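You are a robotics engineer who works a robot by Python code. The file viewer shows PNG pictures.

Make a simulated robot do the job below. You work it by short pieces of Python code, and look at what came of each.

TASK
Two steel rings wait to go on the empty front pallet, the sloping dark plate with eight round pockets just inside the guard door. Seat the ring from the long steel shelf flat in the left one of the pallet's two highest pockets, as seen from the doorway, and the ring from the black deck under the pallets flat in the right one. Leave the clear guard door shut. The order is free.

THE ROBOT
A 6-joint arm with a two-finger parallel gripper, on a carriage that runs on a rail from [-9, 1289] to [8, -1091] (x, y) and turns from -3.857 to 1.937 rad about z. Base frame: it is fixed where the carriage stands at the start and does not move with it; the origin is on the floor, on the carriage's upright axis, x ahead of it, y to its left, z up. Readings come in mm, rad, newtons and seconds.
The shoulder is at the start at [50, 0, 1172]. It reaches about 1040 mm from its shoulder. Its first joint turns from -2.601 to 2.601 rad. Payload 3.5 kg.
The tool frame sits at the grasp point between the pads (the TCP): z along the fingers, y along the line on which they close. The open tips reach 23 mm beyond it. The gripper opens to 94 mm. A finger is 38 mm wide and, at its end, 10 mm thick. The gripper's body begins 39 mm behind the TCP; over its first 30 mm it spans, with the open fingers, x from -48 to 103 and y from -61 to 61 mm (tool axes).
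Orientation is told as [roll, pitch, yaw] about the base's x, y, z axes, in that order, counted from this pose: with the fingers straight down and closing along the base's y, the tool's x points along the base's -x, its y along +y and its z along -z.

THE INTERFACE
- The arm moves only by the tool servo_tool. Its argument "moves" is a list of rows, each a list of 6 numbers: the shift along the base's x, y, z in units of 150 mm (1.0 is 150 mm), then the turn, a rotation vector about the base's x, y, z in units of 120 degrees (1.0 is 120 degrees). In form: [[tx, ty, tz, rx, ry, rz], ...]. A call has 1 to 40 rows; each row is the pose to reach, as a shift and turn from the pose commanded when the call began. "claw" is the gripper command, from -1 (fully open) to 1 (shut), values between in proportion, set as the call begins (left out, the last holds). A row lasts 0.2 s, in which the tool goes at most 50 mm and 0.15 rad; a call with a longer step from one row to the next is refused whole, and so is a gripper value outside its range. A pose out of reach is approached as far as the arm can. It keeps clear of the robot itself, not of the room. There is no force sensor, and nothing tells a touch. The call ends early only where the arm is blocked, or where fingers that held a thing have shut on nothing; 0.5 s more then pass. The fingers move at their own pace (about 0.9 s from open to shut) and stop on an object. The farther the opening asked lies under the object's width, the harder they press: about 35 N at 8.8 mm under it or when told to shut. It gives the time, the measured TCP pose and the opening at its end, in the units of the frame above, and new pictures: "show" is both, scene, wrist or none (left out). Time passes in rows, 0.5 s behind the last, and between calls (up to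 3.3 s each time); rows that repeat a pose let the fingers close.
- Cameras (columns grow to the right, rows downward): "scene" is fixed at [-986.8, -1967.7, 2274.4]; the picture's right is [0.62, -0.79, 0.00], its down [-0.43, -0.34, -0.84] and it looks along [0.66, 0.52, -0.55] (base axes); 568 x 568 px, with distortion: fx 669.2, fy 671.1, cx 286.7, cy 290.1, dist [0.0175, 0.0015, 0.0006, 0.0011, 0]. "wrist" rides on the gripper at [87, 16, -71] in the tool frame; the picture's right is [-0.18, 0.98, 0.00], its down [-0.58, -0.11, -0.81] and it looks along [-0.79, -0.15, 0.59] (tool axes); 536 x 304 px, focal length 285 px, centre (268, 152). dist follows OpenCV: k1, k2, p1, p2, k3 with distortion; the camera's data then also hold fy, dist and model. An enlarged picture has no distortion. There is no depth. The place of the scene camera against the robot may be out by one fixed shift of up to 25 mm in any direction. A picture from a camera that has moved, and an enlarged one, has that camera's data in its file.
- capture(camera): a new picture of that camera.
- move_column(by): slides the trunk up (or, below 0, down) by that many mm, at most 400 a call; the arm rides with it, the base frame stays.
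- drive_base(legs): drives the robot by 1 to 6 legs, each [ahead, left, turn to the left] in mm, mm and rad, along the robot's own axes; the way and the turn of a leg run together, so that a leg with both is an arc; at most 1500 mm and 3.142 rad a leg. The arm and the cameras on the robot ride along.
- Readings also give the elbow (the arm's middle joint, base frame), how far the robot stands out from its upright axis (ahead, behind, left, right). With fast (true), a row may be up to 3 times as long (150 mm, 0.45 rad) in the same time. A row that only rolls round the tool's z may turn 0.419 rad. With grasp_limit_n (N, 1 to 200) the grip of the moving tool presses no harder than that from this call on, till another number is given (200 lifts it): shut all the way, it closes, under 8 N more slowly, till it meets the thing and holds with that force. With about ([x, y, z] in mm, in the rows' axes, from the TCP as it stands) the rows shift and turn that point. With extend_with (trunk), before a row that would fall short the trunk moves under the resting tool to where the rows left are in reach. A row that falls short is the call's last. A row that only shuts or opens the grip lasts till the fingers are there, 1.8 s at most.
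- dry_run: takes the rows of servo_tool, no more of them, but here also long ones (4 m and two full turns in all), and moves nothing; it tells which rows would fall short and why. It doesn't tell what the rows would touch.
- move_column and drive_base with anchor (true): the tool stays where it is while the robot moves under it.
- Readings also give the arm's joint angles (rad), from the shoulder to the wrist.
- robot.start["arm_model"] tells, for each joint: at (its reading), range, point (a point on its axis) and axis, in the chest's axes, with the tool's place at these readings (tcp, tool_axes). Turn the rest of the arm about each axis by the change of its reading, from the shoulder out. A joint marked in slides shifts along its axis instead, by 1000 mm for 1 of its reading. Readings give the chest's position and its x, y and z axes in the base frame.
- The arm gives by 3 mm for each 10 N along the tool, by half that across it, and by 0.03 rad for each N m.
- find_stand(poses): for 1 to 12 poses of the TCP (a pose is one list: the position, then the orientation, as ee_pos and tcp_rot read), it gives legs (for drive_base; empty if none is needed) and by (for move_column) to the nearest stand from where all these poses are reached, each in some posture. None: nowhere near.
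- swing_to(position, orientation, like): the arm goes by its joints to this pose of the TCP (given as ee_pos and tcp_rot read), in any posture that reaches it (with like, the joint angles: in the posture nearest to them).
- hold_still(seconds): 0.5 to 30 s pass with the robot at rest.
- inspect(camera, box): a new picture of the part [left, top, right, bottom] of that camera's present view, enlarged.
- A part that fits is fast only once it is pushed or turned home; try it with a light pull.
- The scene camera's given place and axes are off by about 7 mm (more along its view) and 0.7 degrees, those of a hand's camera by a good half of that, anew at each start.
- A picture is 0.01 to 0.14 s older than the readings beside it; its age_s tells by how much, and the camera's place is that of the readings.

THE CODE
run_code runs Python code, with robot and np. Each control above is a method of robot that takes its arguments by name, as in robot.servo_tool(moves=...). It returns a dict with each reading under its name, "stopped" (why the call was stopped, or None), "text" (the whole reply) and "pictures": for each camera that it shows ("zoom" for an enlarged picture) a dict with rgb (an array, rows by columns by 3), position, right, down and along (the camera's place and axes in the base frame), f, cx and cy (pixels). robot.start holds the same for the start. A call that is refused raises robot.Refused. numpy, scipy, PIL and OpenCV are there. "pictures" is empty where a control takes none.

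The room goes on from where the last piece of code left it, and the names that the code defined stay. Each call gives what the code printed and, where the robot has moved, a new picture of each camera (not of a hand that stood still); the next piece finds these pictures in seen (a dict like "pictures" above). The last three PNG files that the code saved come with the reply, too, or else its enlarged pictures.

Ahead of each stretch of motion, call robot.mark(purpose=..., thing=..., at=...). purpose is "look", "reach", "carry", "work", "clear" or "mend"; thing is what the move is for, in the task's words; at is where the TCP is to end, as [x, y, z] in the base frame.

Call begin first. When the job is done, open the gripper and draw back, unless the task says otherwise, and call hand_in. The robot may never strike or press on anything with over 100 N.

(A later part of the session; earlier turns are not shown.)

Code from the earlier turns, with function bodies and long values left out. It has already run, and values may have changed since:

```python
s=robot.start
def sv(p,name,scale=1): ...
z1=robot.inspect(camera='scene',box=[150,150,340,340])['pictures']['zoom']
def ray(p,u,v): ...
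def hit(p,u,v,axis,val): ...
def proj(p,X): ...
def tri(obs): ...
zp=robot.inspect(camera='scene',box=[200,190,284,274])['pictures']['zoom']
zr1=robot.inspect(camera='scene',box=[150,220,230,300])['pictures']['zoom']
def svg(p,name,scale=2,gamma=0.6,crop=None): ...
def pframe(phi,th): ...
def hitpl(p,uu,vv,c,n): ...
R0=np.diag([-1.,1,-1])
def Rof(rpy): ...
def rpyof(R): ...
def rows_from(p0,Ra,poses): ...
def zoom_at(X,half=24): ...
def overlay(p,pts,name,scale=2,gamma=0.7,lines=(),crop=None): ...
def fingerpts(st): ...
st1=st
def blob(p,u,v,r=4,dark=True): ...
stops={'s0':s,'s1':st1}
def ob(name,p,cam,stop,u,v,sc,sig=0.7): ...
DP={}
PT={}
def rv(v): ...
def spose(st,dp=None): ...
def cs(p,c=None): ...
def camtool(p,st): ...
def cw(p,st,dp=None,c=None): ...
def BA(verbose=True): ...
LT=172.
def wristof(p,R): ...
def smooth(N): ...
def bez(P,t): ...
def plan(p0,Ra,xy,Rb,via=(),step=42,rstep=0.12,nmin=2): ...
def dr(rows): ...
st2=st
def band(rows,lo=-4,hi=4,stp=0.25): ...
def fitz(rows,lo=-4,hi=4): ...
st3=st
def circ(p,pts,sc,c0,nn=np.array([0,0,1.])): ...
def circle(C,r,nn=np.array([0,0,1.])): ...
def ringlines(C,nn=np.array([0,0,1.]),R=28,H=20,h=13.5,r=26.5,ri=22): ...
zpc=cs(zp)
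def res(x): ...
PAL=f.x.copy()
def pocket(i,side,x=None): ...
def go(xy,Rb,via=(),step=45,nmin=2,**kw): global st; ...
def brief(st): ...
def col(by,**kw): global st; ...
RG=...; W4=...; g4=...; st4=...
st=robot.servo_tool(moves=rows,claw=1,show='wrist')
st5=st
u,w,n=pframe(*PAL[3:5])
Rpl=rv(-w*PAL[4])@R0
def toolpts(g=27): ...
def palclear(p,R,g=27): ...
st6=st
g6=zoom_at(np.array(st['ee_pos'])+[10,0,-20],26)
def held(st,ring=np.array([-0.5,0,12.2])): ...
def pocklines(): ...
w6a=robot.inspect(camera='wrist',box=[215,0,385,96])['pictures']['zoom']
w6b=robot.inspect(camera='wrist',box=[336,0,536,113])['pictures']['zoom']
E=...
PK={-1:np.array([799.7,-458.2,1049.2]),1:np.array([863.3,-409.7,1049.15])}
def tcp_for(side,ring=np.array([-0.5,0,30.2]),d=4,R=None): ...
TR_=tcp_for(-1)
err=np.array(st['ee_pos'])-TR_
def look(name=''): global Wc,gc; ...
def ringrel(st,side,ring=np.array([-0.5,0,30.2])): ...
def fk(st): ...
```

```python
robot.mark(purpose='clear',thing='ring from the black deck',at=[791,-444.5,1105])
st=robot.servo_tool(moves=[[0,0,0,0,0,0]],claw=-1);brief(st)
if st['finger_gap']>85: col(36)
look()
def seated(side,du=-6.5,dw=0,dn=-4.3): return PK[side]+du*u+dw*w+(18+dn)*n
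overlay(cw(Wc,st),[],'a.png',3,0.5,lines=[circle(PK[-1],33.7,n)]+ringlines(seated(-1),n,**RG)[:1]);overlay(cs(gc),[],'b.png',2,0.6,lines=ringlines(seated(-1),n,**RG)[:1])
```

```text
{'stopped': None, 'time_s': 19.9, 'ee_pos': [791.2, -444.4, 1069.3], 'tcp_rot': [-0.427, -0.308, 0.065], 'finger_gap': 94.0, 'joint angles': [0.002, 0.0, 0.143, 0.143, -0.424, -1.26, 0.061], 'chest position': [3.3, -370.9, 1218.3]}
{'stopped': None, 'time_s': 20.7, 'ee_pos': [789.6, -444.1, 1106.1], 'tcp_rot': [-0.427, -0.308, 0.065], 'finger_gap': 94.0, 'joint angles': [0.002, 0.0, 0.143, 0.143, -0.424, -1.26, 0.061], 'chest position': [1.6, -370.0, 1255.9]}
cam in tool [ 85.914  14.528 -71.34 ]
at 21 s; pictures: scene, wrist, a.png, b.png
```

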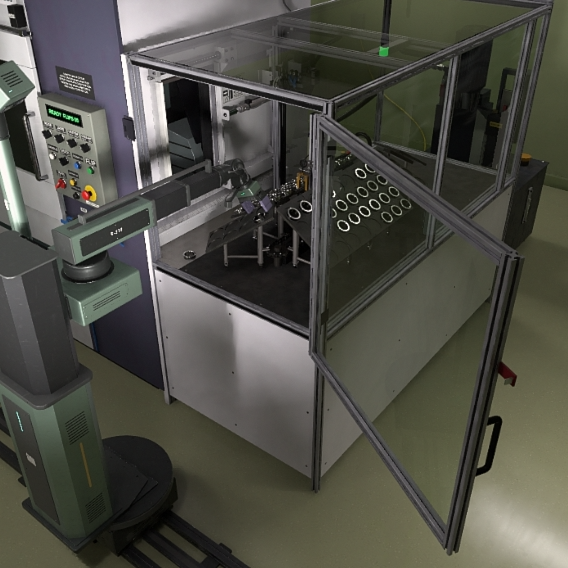

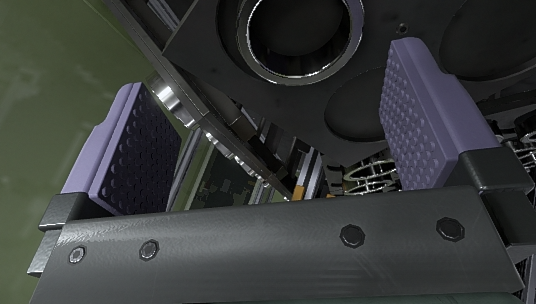

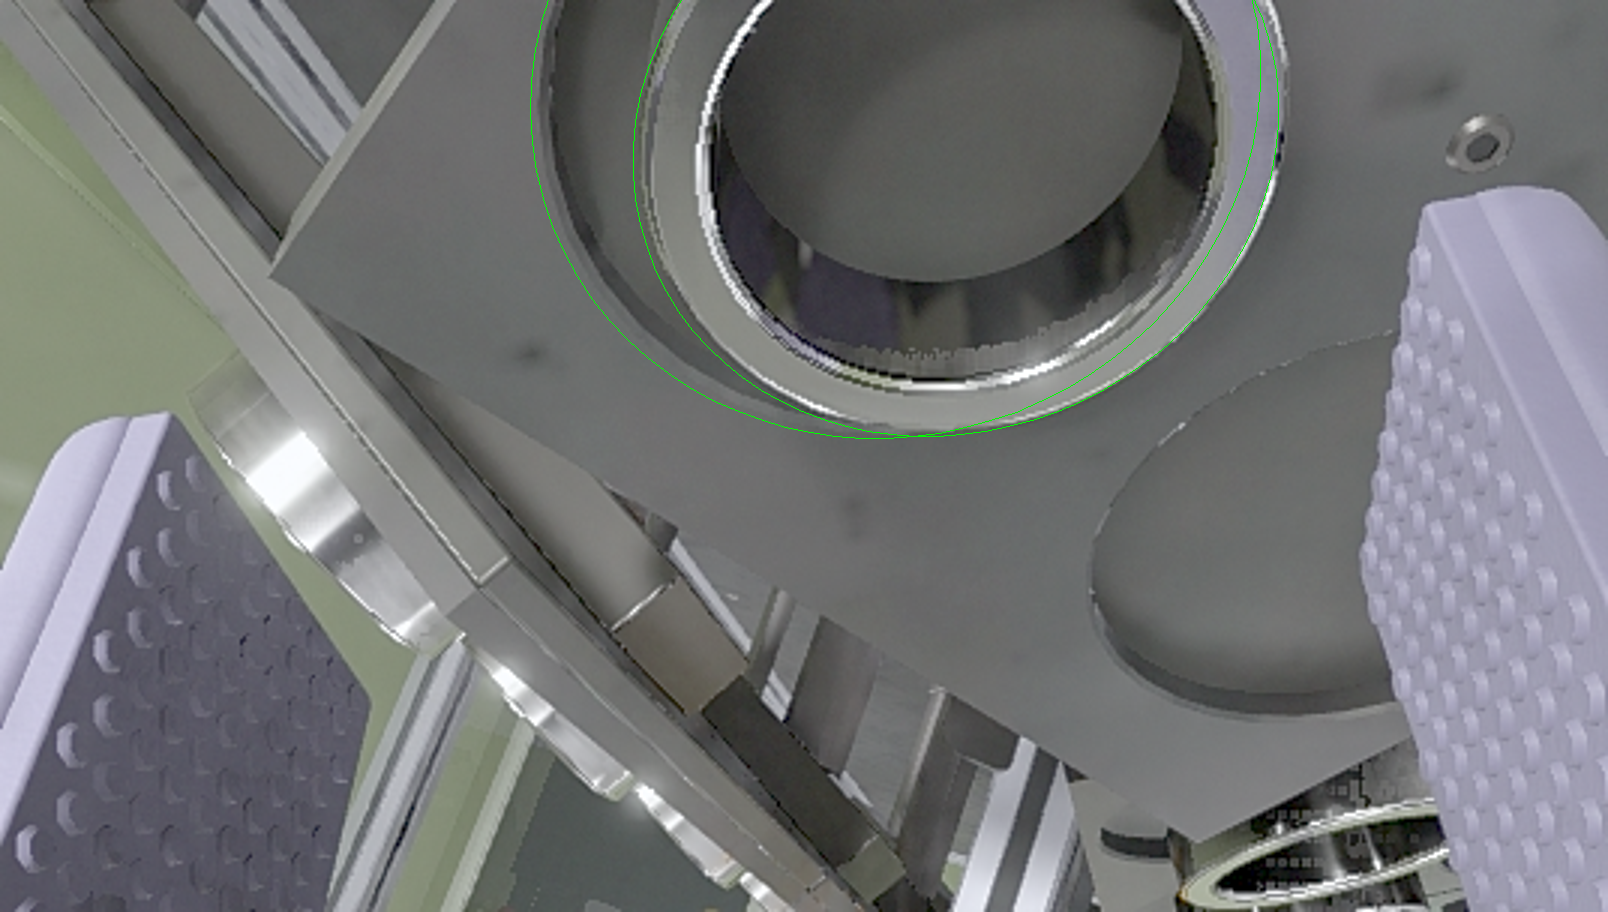

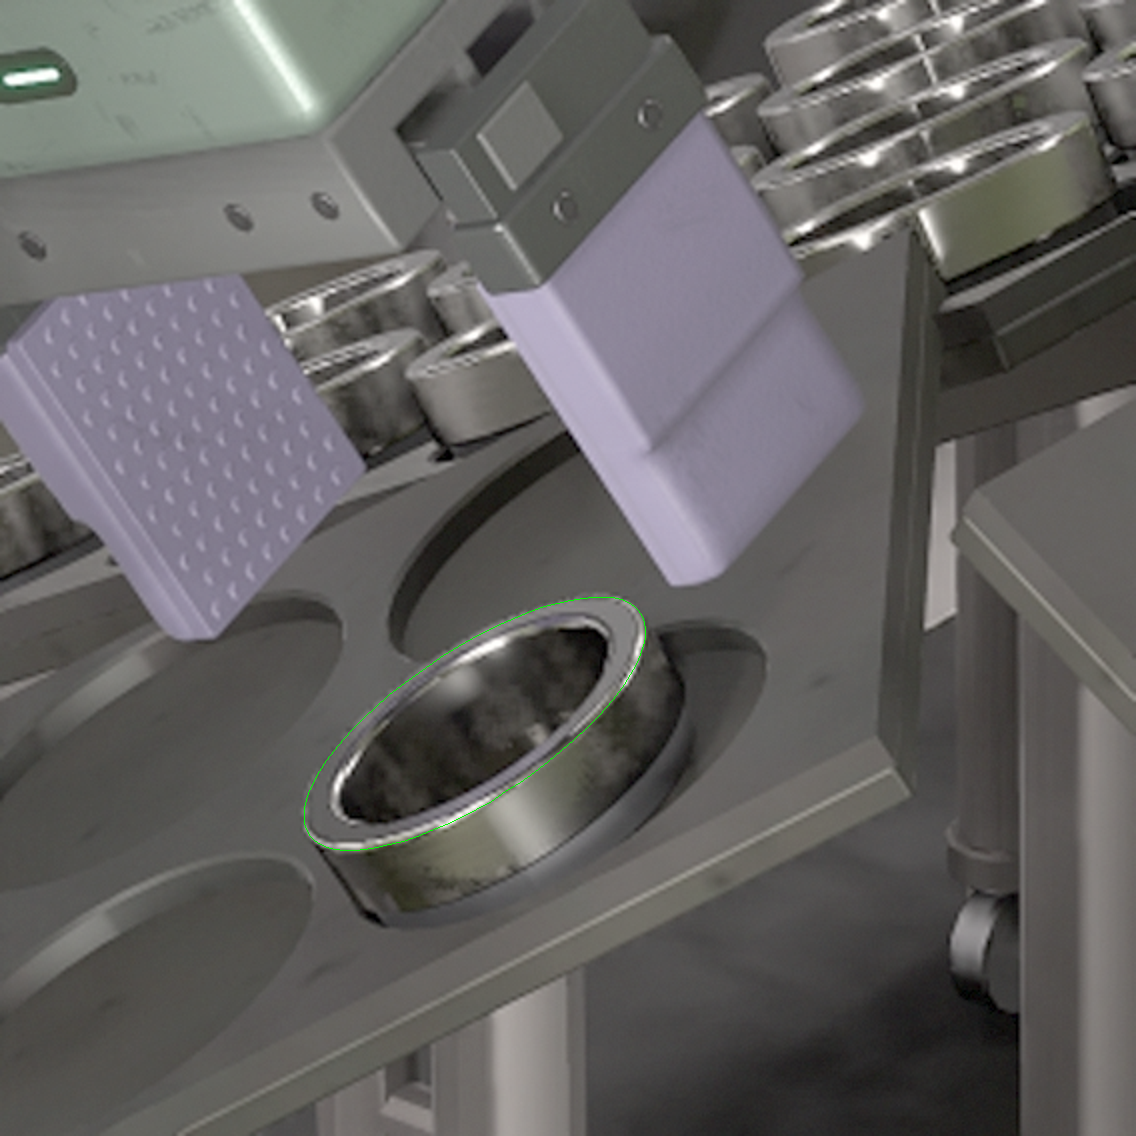

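```python
r1z=robot.inspect(camera='scene',box=[174,239,204,269])['pictures']['zoom']
zw=robot.inspect(camera='scene',box=[135,160,245,270])['pictures']['zoom']
svg(r1z,'a.png');svg(zw,'b.png')
for nm,uv in dict(bracket=(62,175),bar=(68,148),beamlow=(30,288),beamtop=(27,250),blk=(245,110)).items():
    print(nm,[hit(cs(z1),*uv,1,y) for y in(-20,-60,-100)])
print(hit(cs(zr1),160/2,525/2,2,801),hit(cs(zr1),105/2,566/2,2,801))
```

```text
bracket [array([725.65 , -20.   , 985.923]), array([ 690.679,  -60.   , 1011.925]), array([ 655.707, -100.   , 1037.926])]
bar [array([ 741.794,  -20.   , 1021.643]), array([ 706.491,  -60.   , 1046.911]), array([ 671.188, -100.   , 1072.179])]
beamlow [array([644.434, -20.   , 839.507]), array([611.129, -60.   , 868.515]), array([ 577.825, -100.   ,  897.523])]
beamtop [array([647.09 , -20.   , 899.702]), array([613.732, -60.   , 927.474]), array([ 580.373, -100.   ,  955.246])]
blk [array([1108.157,  -20.   ,  947.538]), array([1065.33 ,  -60.   ,  974.328]), array([1022.504, -100.   , 1001.117])]
[629.263 -37.949 801.   ] [602.617 -42.774 801.   ]
at 21 s; pictures: a.png, b.png
```

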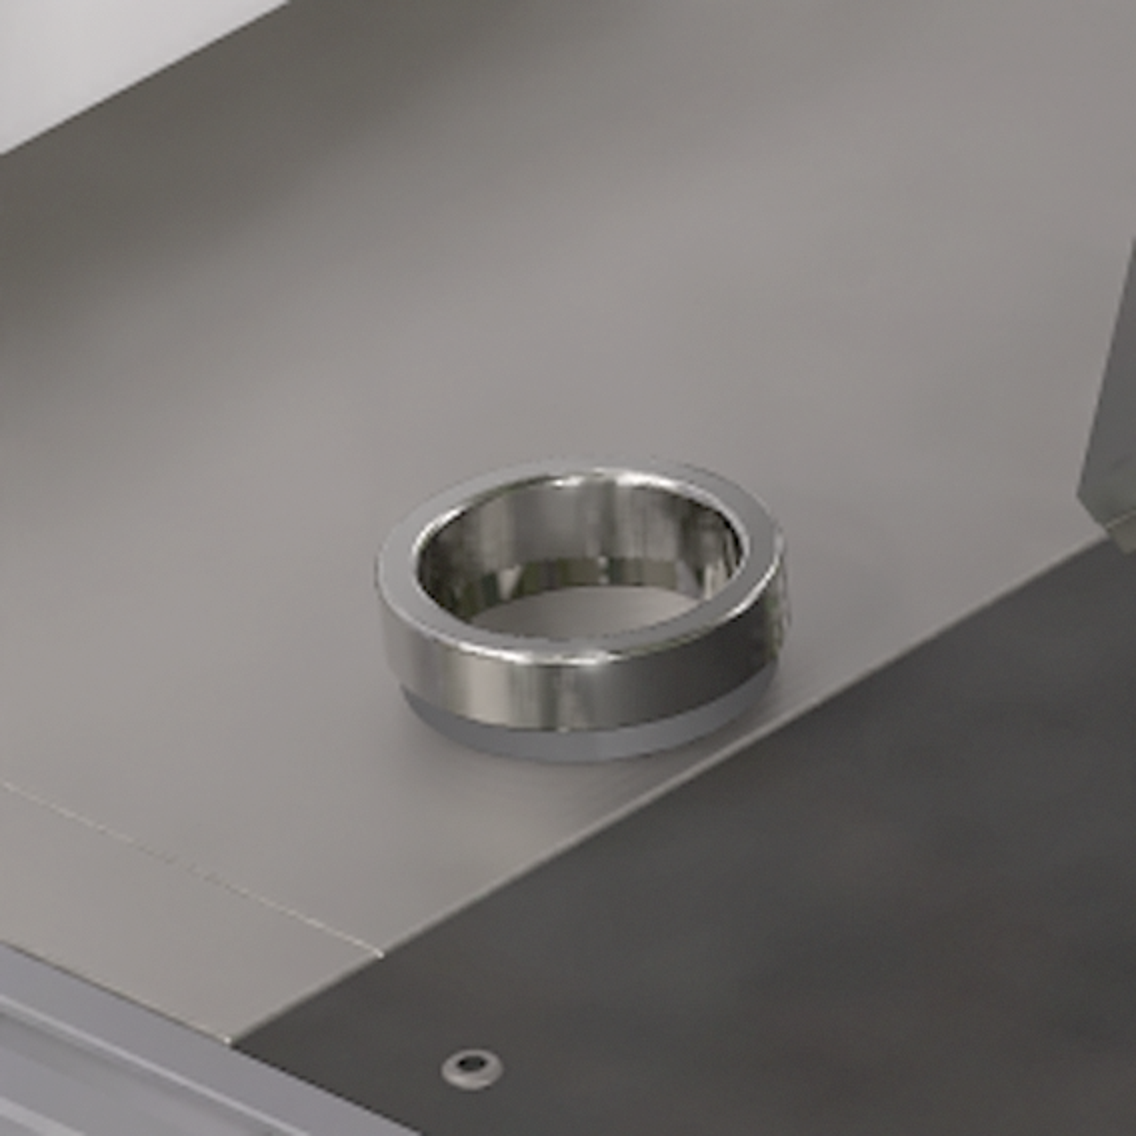

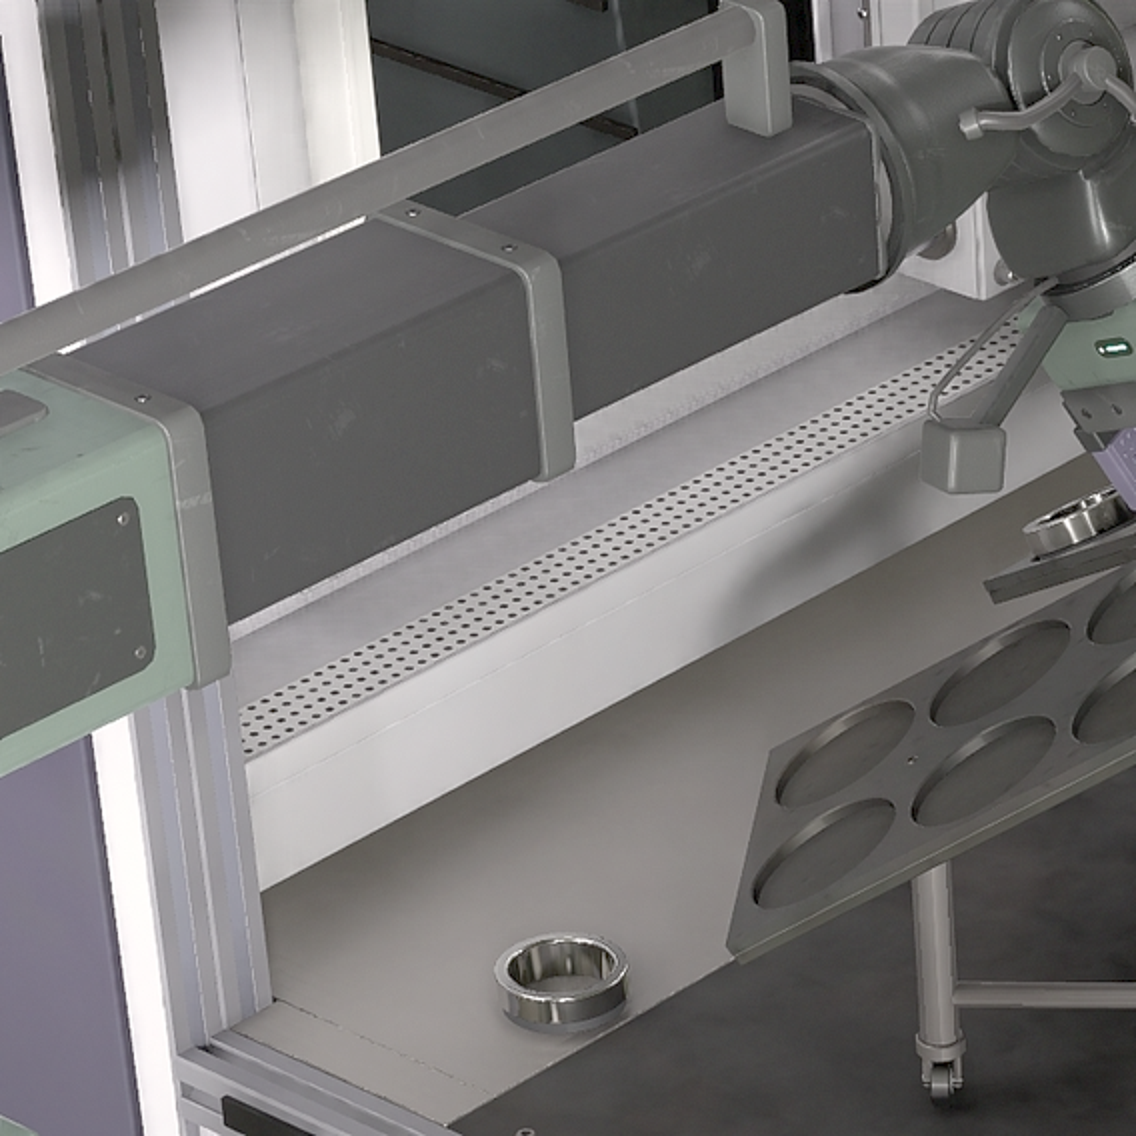

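```python
for z in(819.4,821,823):print(circ(cs(r1z),[(382,572),(779,545),(580,456),(585,655)],2,[700,-137,z]))
c1=circ(cs(r1z),[(382,572),(779,545),(580,456),(585,655)],2,[700,-137,820.5])[0]
def toolpts(g=27,ring=True):
    P=[circle([0,0,30.2],27.3)[::6]] if ring else []
    P.append([[x,sy*y,23] for x in(-19,0,19) for sy in(-1,1) for y in(g,g+10)])
    P.append([[x,y,z] for x in(-32,0,32) for y in(-66,0,66) for z in(-30,-50,-70,-90,-110)])
    P.append([[x,y,z] for x in(70,105) for y in(0,35) for z in(-55,-90)])
    return np.concatenate(P)
def palclear(p,R,g=27,ring=True):
    Wd=toolpts(g,ring)@R.T+p;X=Wd-PAL[:3]
    du=np.clip(np.abs(X@u-6)-158,0,None);dw=np.clip(np.abs(X@w)-86,0,None);dn=np.clip(np.abs(X@n+4)-4,0,None)
    Y=Wd-seated(-1);dr_=np.clip(np.hypot(Y@u,Y@w)-27.3,0,None);dz=np.clip(Y@n,0,None)
    return round(np.sqrt(du**2+dw**2+dn**2).min()),round(np.hypot(dr_,dz).min())
p0,Ra=spose(st)
print([palclear(*q,47,False) for q in plan(p0,Ra,c1[:2],R0,step=12)])
print([palclear(np.r_[c1[:2],z],R0,47,False)[0] for z in range(1080,825,-20)])
overlay(cs(r1z),[c1],'a.png',lines=ringlines(c1,**RG)[:3])
```

```text
(array([ 701.548, -135.375,  819.4  ]), np.float64(26.763934388067366), array([290.905, 277.758]), np.float64(0.10576888928159178))
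(array([ 699.673, -137.421,  821.   ]), np.float64(26.734045314724806), array([290.905, 277.758]), np.float64(0.1056507642765574))
(array([ 697.33 , -139.979,  823.   ]), np.float64(26.696683973057628), array([290.905, 277.758]), np.float64(0.10550309892638765))
[(37, 25), (39, 30), (40, 32), (42, 31), (44, 31), (46, 32), (49, 34), (51, 37), (54, 39), (57, 42), (60, 45), (63, 48), (66, 52), (70, 58), (73, 65), (77, 74), (81, 83), (85, 94), (89, 104), (93, 115), (97, 126), (100, 137), (104, 148), (108, 159), (112, 169), (116, 179), (120, 189), (123, 198), (126, 207), (130, 215), (132, 223), (135, 228), (138, 234), (140, 238)]
[137, 119, 102, 85, 67, 51, 37, 32, 36, 21, 19, 19, 19]
at 21 s; pictures: a.png
```

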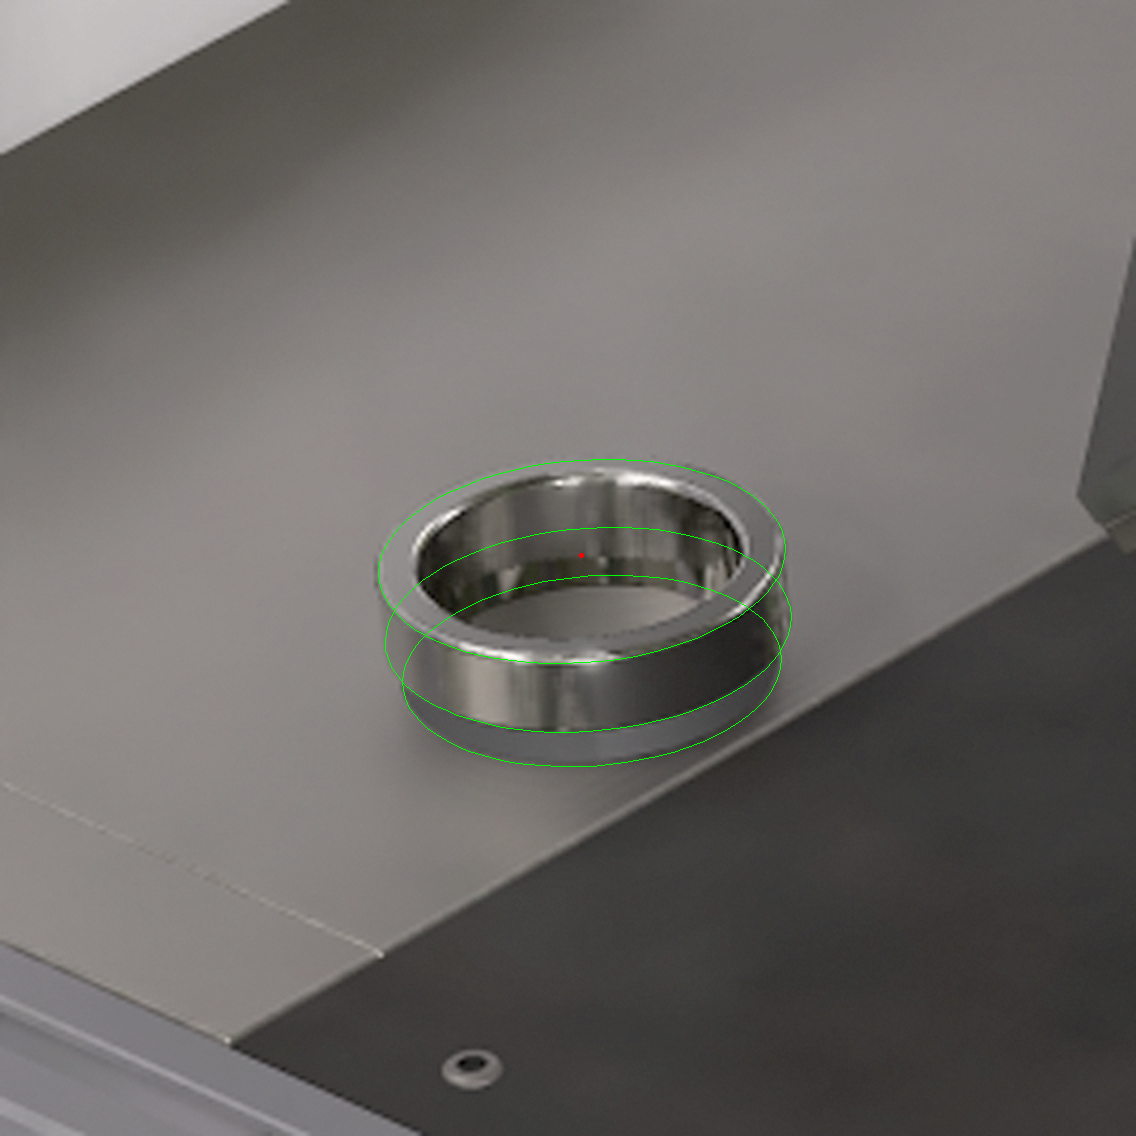

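```python
robot.mark(purpose='reach',thing='ring from the long steel shelf',at=[700,-137,832])
go(c1[:2],R0)
ok=np.linalg.norm(np.array(st['ee_pos'][:2])-c1[:2])<6
W7=robot.capture(camera='wrist')['pictures']['wrist'];st7=st
cor=[PAL[:3]+a*u+b*w for a,b in[(-149,78.5),(-149,-78.5),(162,-85),(162,85),(-149,78.5)]]
overlay(cw(W7,st),[],'a.png',3,lines=[np.array(cor),np.array([[x,-38,852] for x in range(760,1300,20)]),np.array([[x,-38,912] for x in range(760,1300,20)])])
```

```text
dz -0.5 1.75 10 0.625
{'stopped': None, 'time_s': 21.9, 'ee_pos': [755.2, -322.9, 1091.4], 'tcp_rot': [-0.249, -0.184, 0.028], 'finger_gap': 94.0, 'joint angles': [-0.138, 0.0, 0.138, 0.138, -0.271, -1.419, 0.148], 'chest position': [3.3, -370.5, 1254.9]}
!! out of reach, approached as far as the arm can: row 4 (row 4: the arm can't take that pose from this posture; short by 12.0 mm and 0.017 rad)
at 22 s; pictures: scene, wrist, a.png
```

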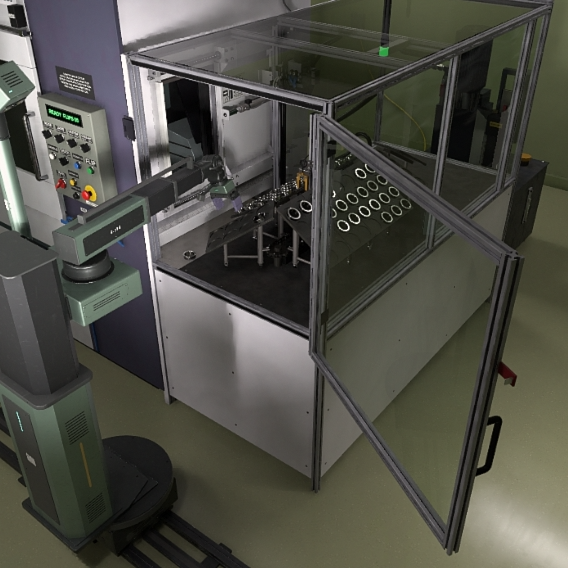

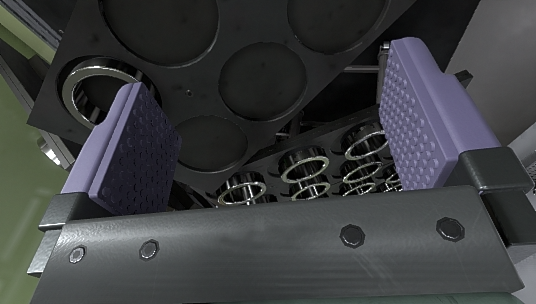

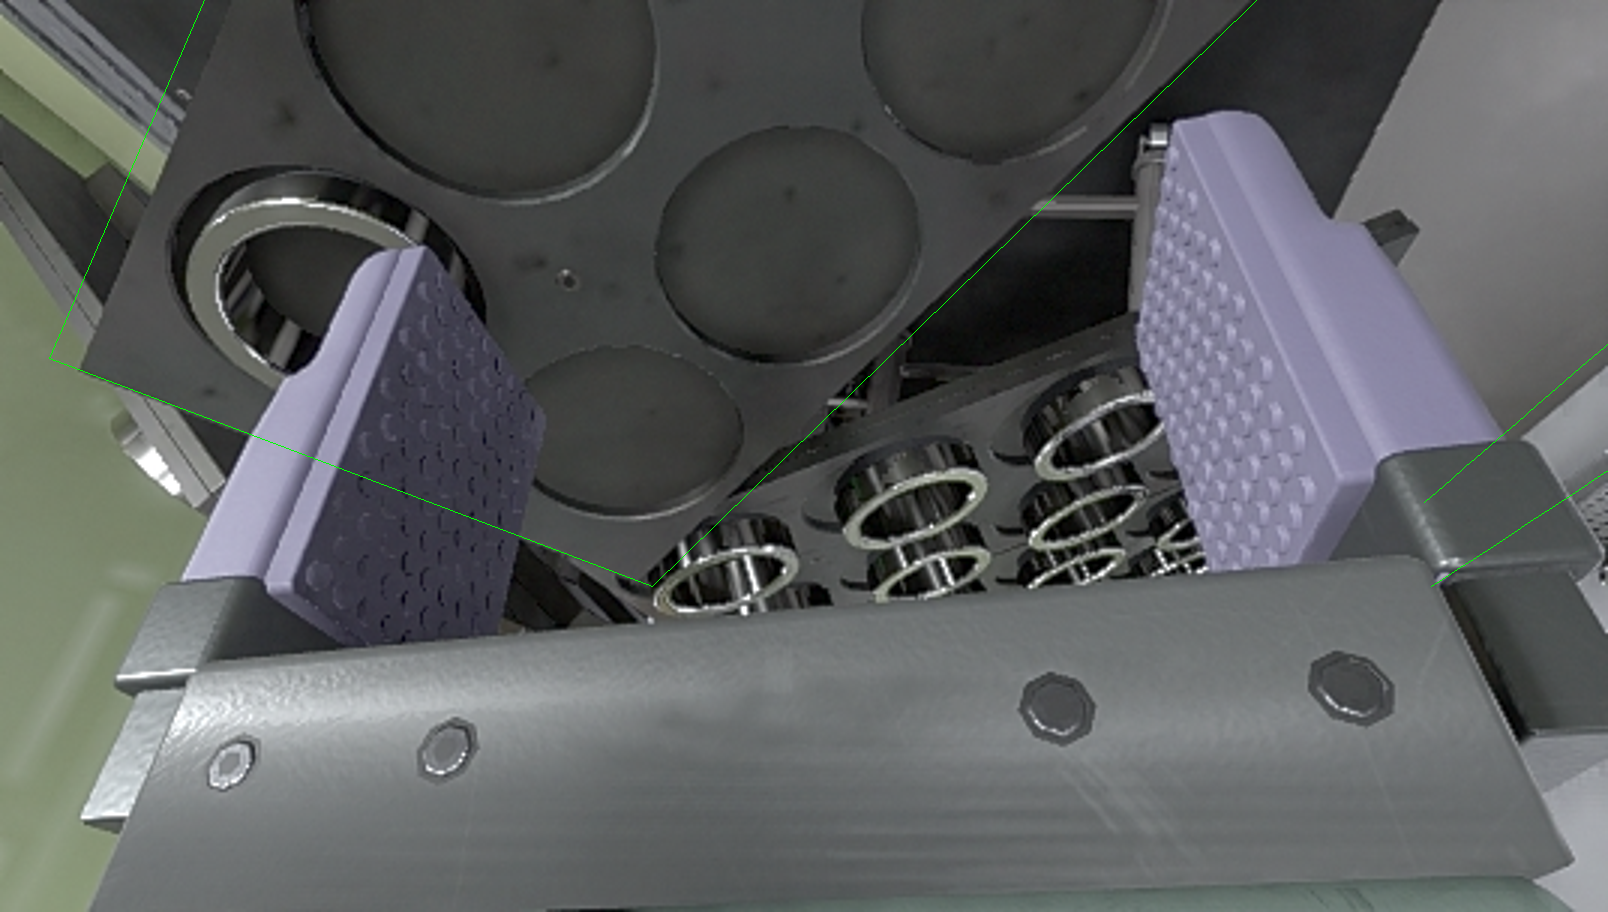

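```python
print(st['text'])
p0,Ra=spose(st)
for step in (45,35,25,15):
    rows=rows_from(p0,Ra,plan(p0,Ra,c1[:2],R0,step=step));b=band(rows,-5,5);print(step,len(rows),b[0],b[-1],len(b))
rows=rows_from(p0,Ra,plan(p0,Ra,c1[:2],R0,step=35))
for k in range(1,len(rows)+1): b=band(rows[:k],-5,5);print(k,b[0],b[-1])
```

```text
time_s: 21.9
ee_pos: [755.2, -322.9, 1091.4]
tcp_rot: [-0.249, -0.184, 0.028]
finger_gap: 94.0
joint angles: [-0.138, 0.0, 0.138, 0.138, -0.271, -1.419, 0.148]
elbow: [622.3, -293.1, 1253.9]
out of reach, approached as far as the arm can: row 4 (row 4: the arm can't take that pose from this posture; short by 12.0 mm and 0.017 rad)
joints allow a turn about the tool's z of: [2.793, -3.142]
trunk travel left (down, up): [-780.0, 190.0]
robot x, y, heading: [4.3, -368.0, -0.006]
stands out: [791.0, 287.0, 1871.0, 932.0]
chest position: [3.3, -370.5, 1254.9]
chest axes: [[1.0, -0.0066, 0.0], [0.0066, 1.0, 0.0003], [0.0, -0.0003, 1.0]]
45 6 -3.5 0.0 15
35 7 -3.5 0.25 16
25 10 -3.75 -0.25 15
15 17 -3.75 -2.25 7
1 -4.0 1.0
2 -4.0 0.25
3 -4.0 0.25
4 -4.0 0.25
5 -3.5 0.25
6 -3.5 0.25
7 -3.5 0.25
at 22 s; pictures: scene, wrist
```

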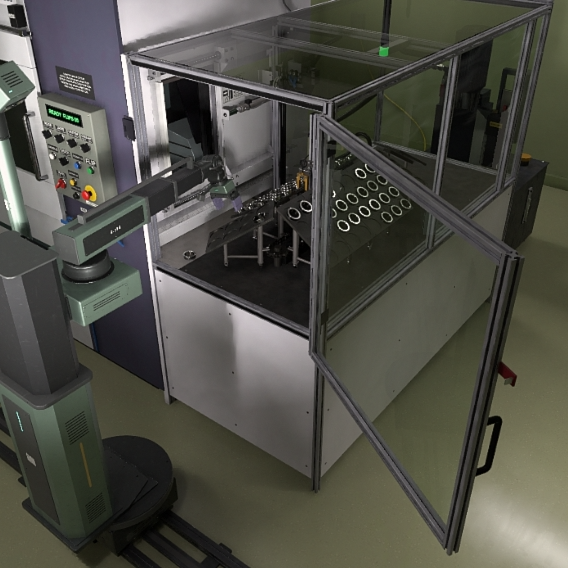

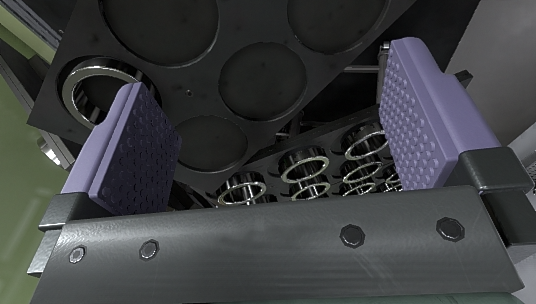

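```python
w7a=robot.inspect(camera='wrist',box=[150,90,290,180])['pictures']['zoom']
robot.mark(purpose='reach',thing='ring from the long steel shelf',at=[700,-137,832])
go(c1[:2],R0,step=38)
ok=np.linalg.norm(np.array(st['ee_pos'][:2])-c1[:2])<6
W8=robot.capture(camera='wrist')['pictures']['wrist'];st8=st
overlay(cw(W8,st),[],'a.png',3,lines=[np.array(cor[:2]),np.array([cor[0],cor[0]*0.5+cor[3]*0.5]),np.array([[x,-38,852] for x in range(760,1300,20)]),np.array([[x,-38,912] for x in range(760,1300,20)])])
overlay(cw(w7a,st7),[],'b.png',2,lines=[circle(PK[1],33.7,n)])
```

```text
dz -3.5 0.25 16 -1.625
{'stopped': None, 'time_s': 23.7, 'ee_pos': [701.0, -139.2, 1083.4], 'tcp_rot': [-0.003, -0.001, 0.001], 'finger_gap': 94.0, 'joint angles': [-0.351, 0.0, 0.145, 0.145, -0.002, -1.571, 0.344], 'chest position': [3.3, -370.2, 1255.2]}
at 24 s; pictures: scene, wrist, a.png, b.png
```

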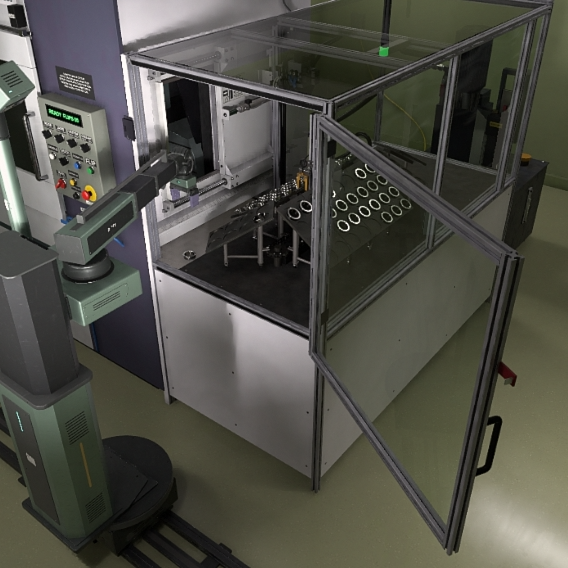

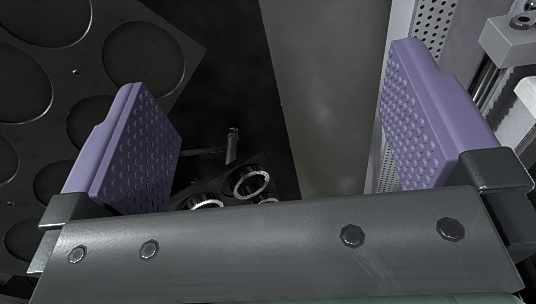

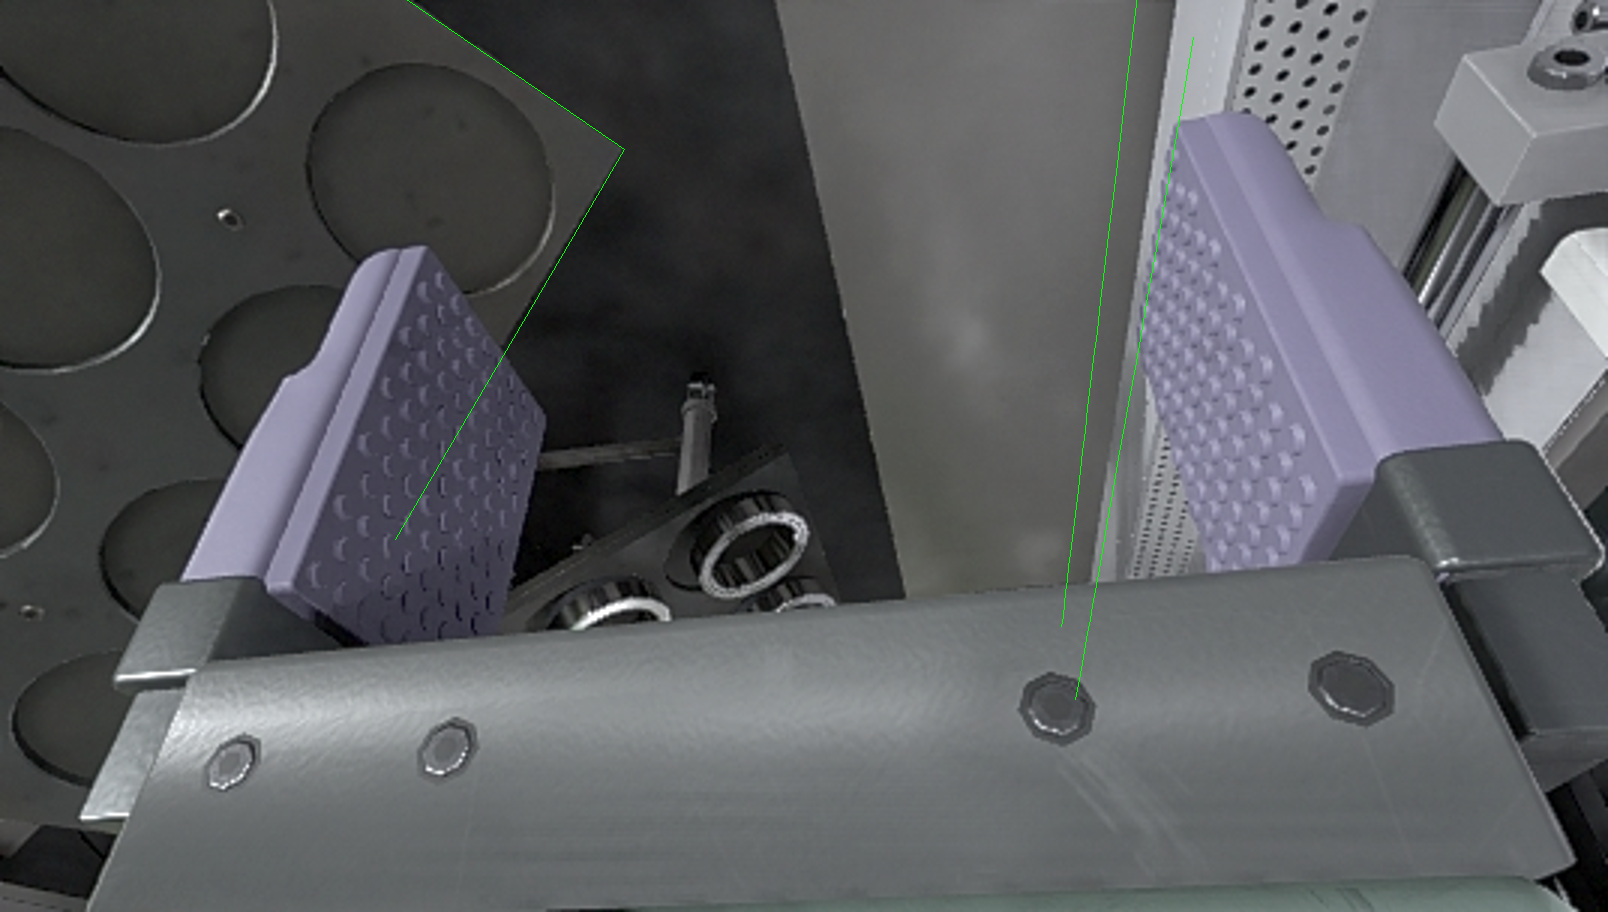

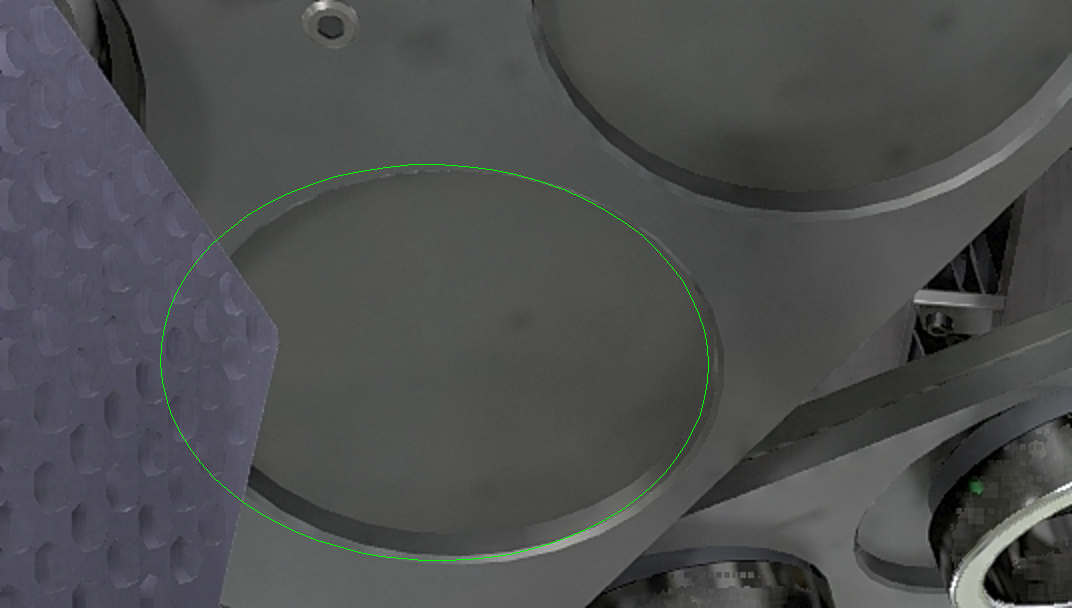

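```python
print('bracket',tri([(cw(W8,st8),1503/3,140/3),(cs(z1),58,163)]))
print('shelf edge',[hit(cw(W8,st8),776/3,0,2,z) for z in(801,805)],[hit(cs(r1z),1100/2,540/2,2,z) for z in(801,805)])
robot.mark(purpose='reach',thing='ring from the long steel shelf',at=[700,-138,833])
col(833-1083.2)
st9=st;stops['s9']=st
w9=robot.inspect(camera='wrist',box=[130,15,410,174])['pictures']['zoom']
g9=zoom_at(np.array(st['ee_pos'])+[0,0,20],24)
overlay(cw(w9,st),[c1],'a.png',3,lines=ringlines(c1,**RG)[:1]);overlay(cs(g9),fingerpts(st),'b.png')
print(camtool(w9,st)[0],fk(st)[0])
```

```text
bracket (array([744.341,   2.215, 991.836]), [3.4, 3.4])
shelf edge [array([ 778.706, -165.371,  801.   ]), array([ 776.872, -164.893,  805.   ])] [array([ 769.963, -164.977,  801.   ]), array([ 765.147, -169.947,  805.   ])]
{'stopped': None, 'time_s': 26.9, 'ee_pos': [700.0, -138.8, 831.7], 'tcp_rot': [-0.003, -0.001, 0.002], 'finger_gap': 94.0, 'joint angles': [-0.351, 0.0, 0.143, 0.143, -0.002, -1.571, 0.342], 'chest position': [3.5, -369.6, 1004.3]}
[ 86.595  15.452 -73.733] [ 699.227 -138.695  832.301]
at 27 s; pictures: scene, wrist, a.png, b.png
```

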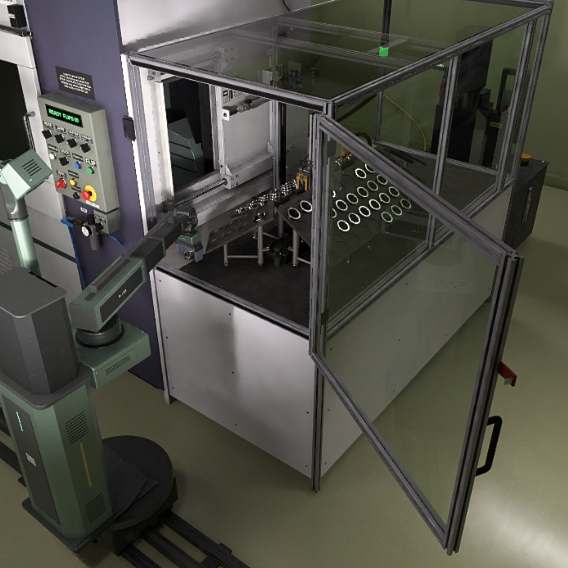

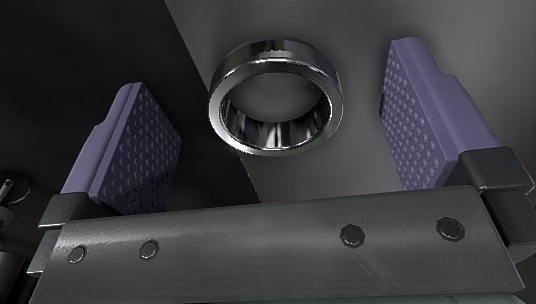

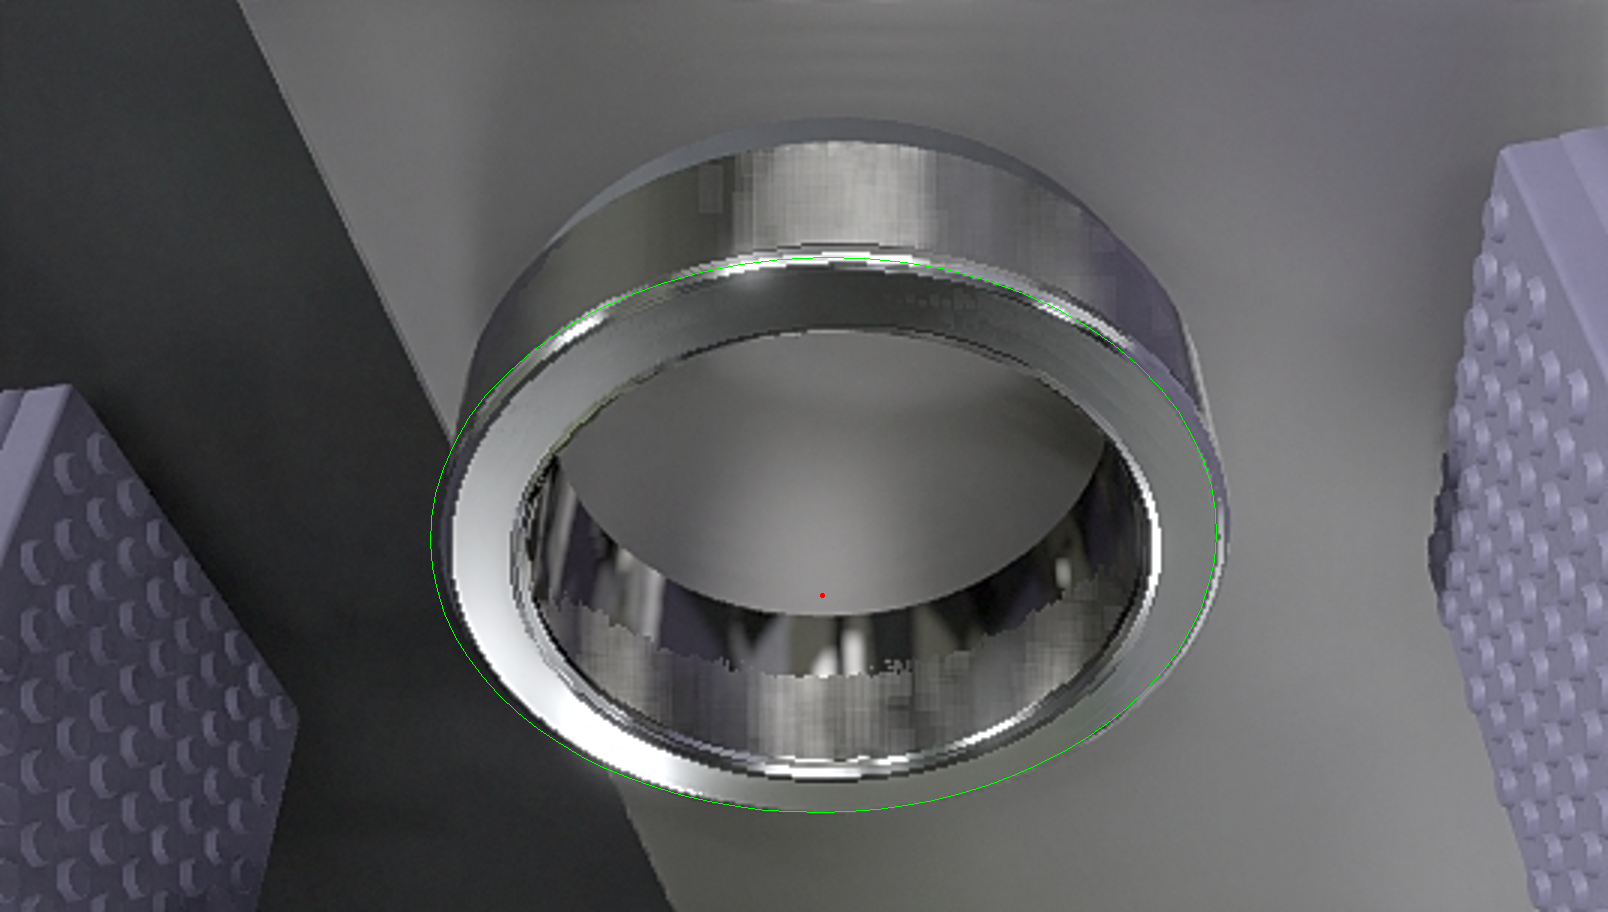

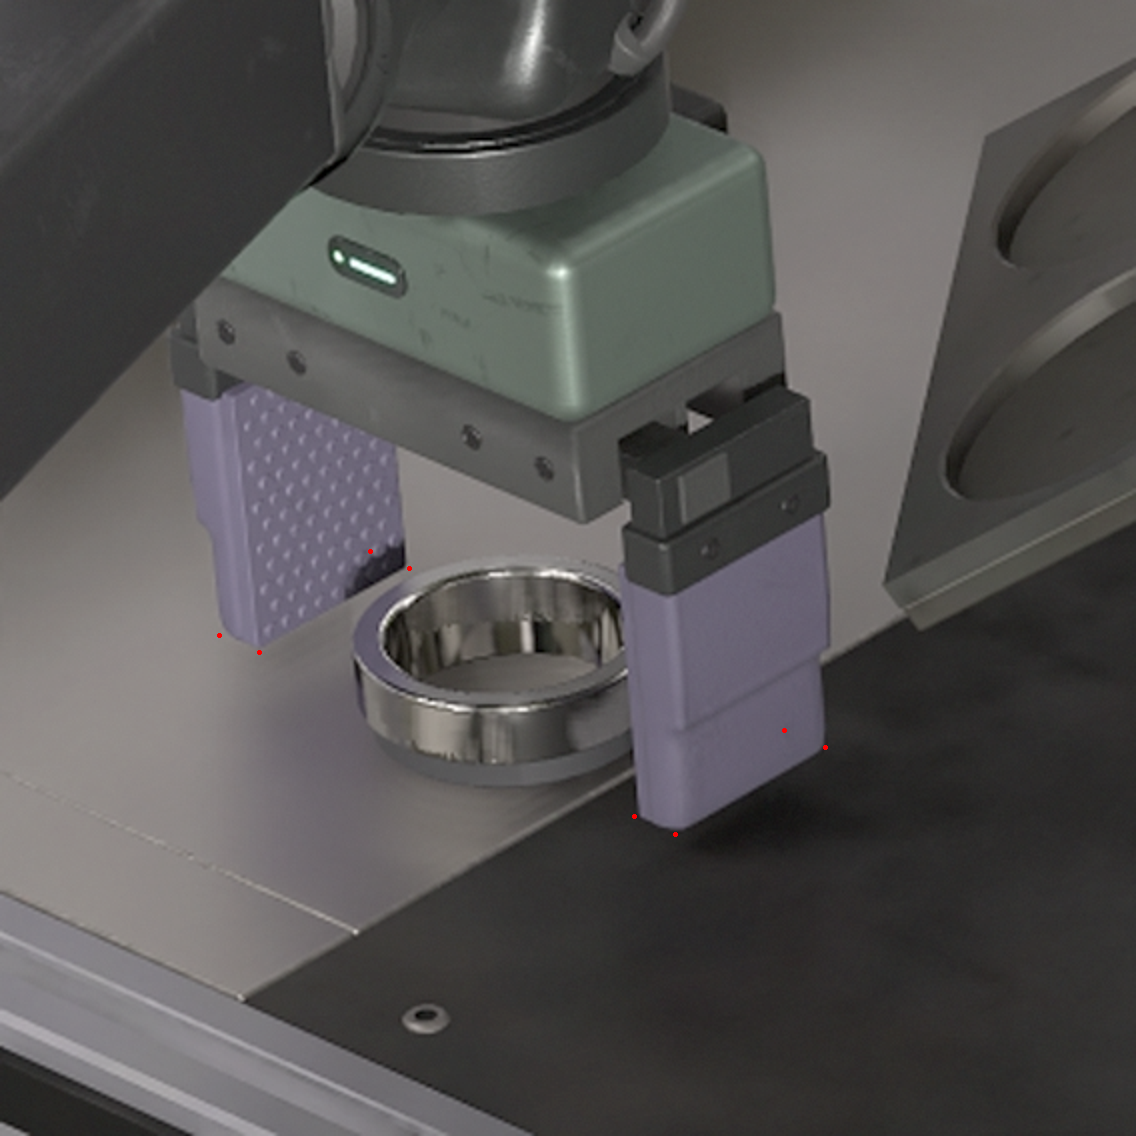

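```python
stR=dict(ee_pos=[789.6,-444.1,1106.1],tcp_rot=[-0.427,-0.308,0.065])
nc=tri([(cw(Wc,stR),482/3,586/3),(cs(gc),968/2,497/2)]);print('neighbour corner',nc)
print('left pocket',circ(cw(w7a,st7),[(300,197),(430,168),(570,190),(670,255),(723,360),(690,465),(600,535),(470,564),(320,538)],2,PK[1],n)[:2],circ(cw(Wc,stR),[(1088,575),(1110,500),(1185,422),(1280,365),(1390,330),(1130,670),(1230,718),(1370,712)],3,PK[1],n)[:2],PK[1])
robot.mark(purpose='reach',thing='ring from the long steel shelf',at=[700,-136.3,832])
rows=fitz([[0,2.5/150,0,0,0,0]]*3)
st=robot.servo_tool(moves=rows,claw=1);brief(st)
w10=robot.inspect(camera='wrist',box=[130,15,410,174])['pictures']['zoom']
overlay(cw(w10,st),[],'a.png',3,lines=ringlines(*held(st),**RG)[:1])
TL_=tcp_for(1);print(TL_)
print('at place',palclear(TL_,Rpl,27,False),palclear(TL_,Rpl,40,False),palclear(TL_,Rpl,47,False))
for g in(27,40,47):print(g,np.linalg.norm(toolpts(g,False)@Rpl.T+TL_-nc[0],axis=1).min())
for h in(25,35):
    wz=wristof(TL_,Rpl)[2]+h
    print(h,[palclear(*q) for q in plan(np.array([700,-136.3,wz-LT]),R0,TL_[:2],Rpl,step=18)])
```

```text
neighbour corner (array([ 832.771, -503.206, 1090.806]), [1.4, 1.4])
left pocket (array([ 864.554, -408.226, 1048.913]), np.float64(33.8660927689735)) (array([ 862.478, -408.766, 1048.436]), np.float64(33.47923046241458)) [ 863.3  -409.7  1049.15]
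dz -2.75 2.25 21 -0.25
{'stopped': None, 'time_s': 28.5, 'ee_pos': [699.9, -135.9, 833.2], 'tcp_rot': [-0.001, -0.001, 0.001], 'finger_gap': 54.0, 'joint angles': [-0.353, 0.0, 0.145, 0.145, 0.0, -1.571, 0.346], 'chest position': [3.5, -369.7, 1004.7]}
[ 852.899 -396.71  1069.461]
at place (4, 19) (4, 18) (4, 18)
27 64.24811770636569
40 57.541468799543956
47 50.57671115265969
25 [(134, 229), (130, 221), (125, 211), (119, 201), (113, 190), (106, 179), (99, 167), (92, 155), (85, 144), (78, 131), (71, 116), (65, 101), (58, 87), (52, 72), (46, 59), (41, 48), (36, 38), (31, 32), (27, 27), (24, 26), (21, 26), (18, 27)]
35 [(143, 232), (138, 224), (133, 214), (128, 204), (121, 194), (115, 182), (108, 171), (101, 160), (94, 148), (87, 133), (80, 118), (73, 103), (67, 90), (61, 76), (55, 63), (49, 53), (44, 44), (40, 38), (36, 35), (32, 33), (29, 31), (27, 30)]
at 29 s; pictures: scene, wrist, a.png
```

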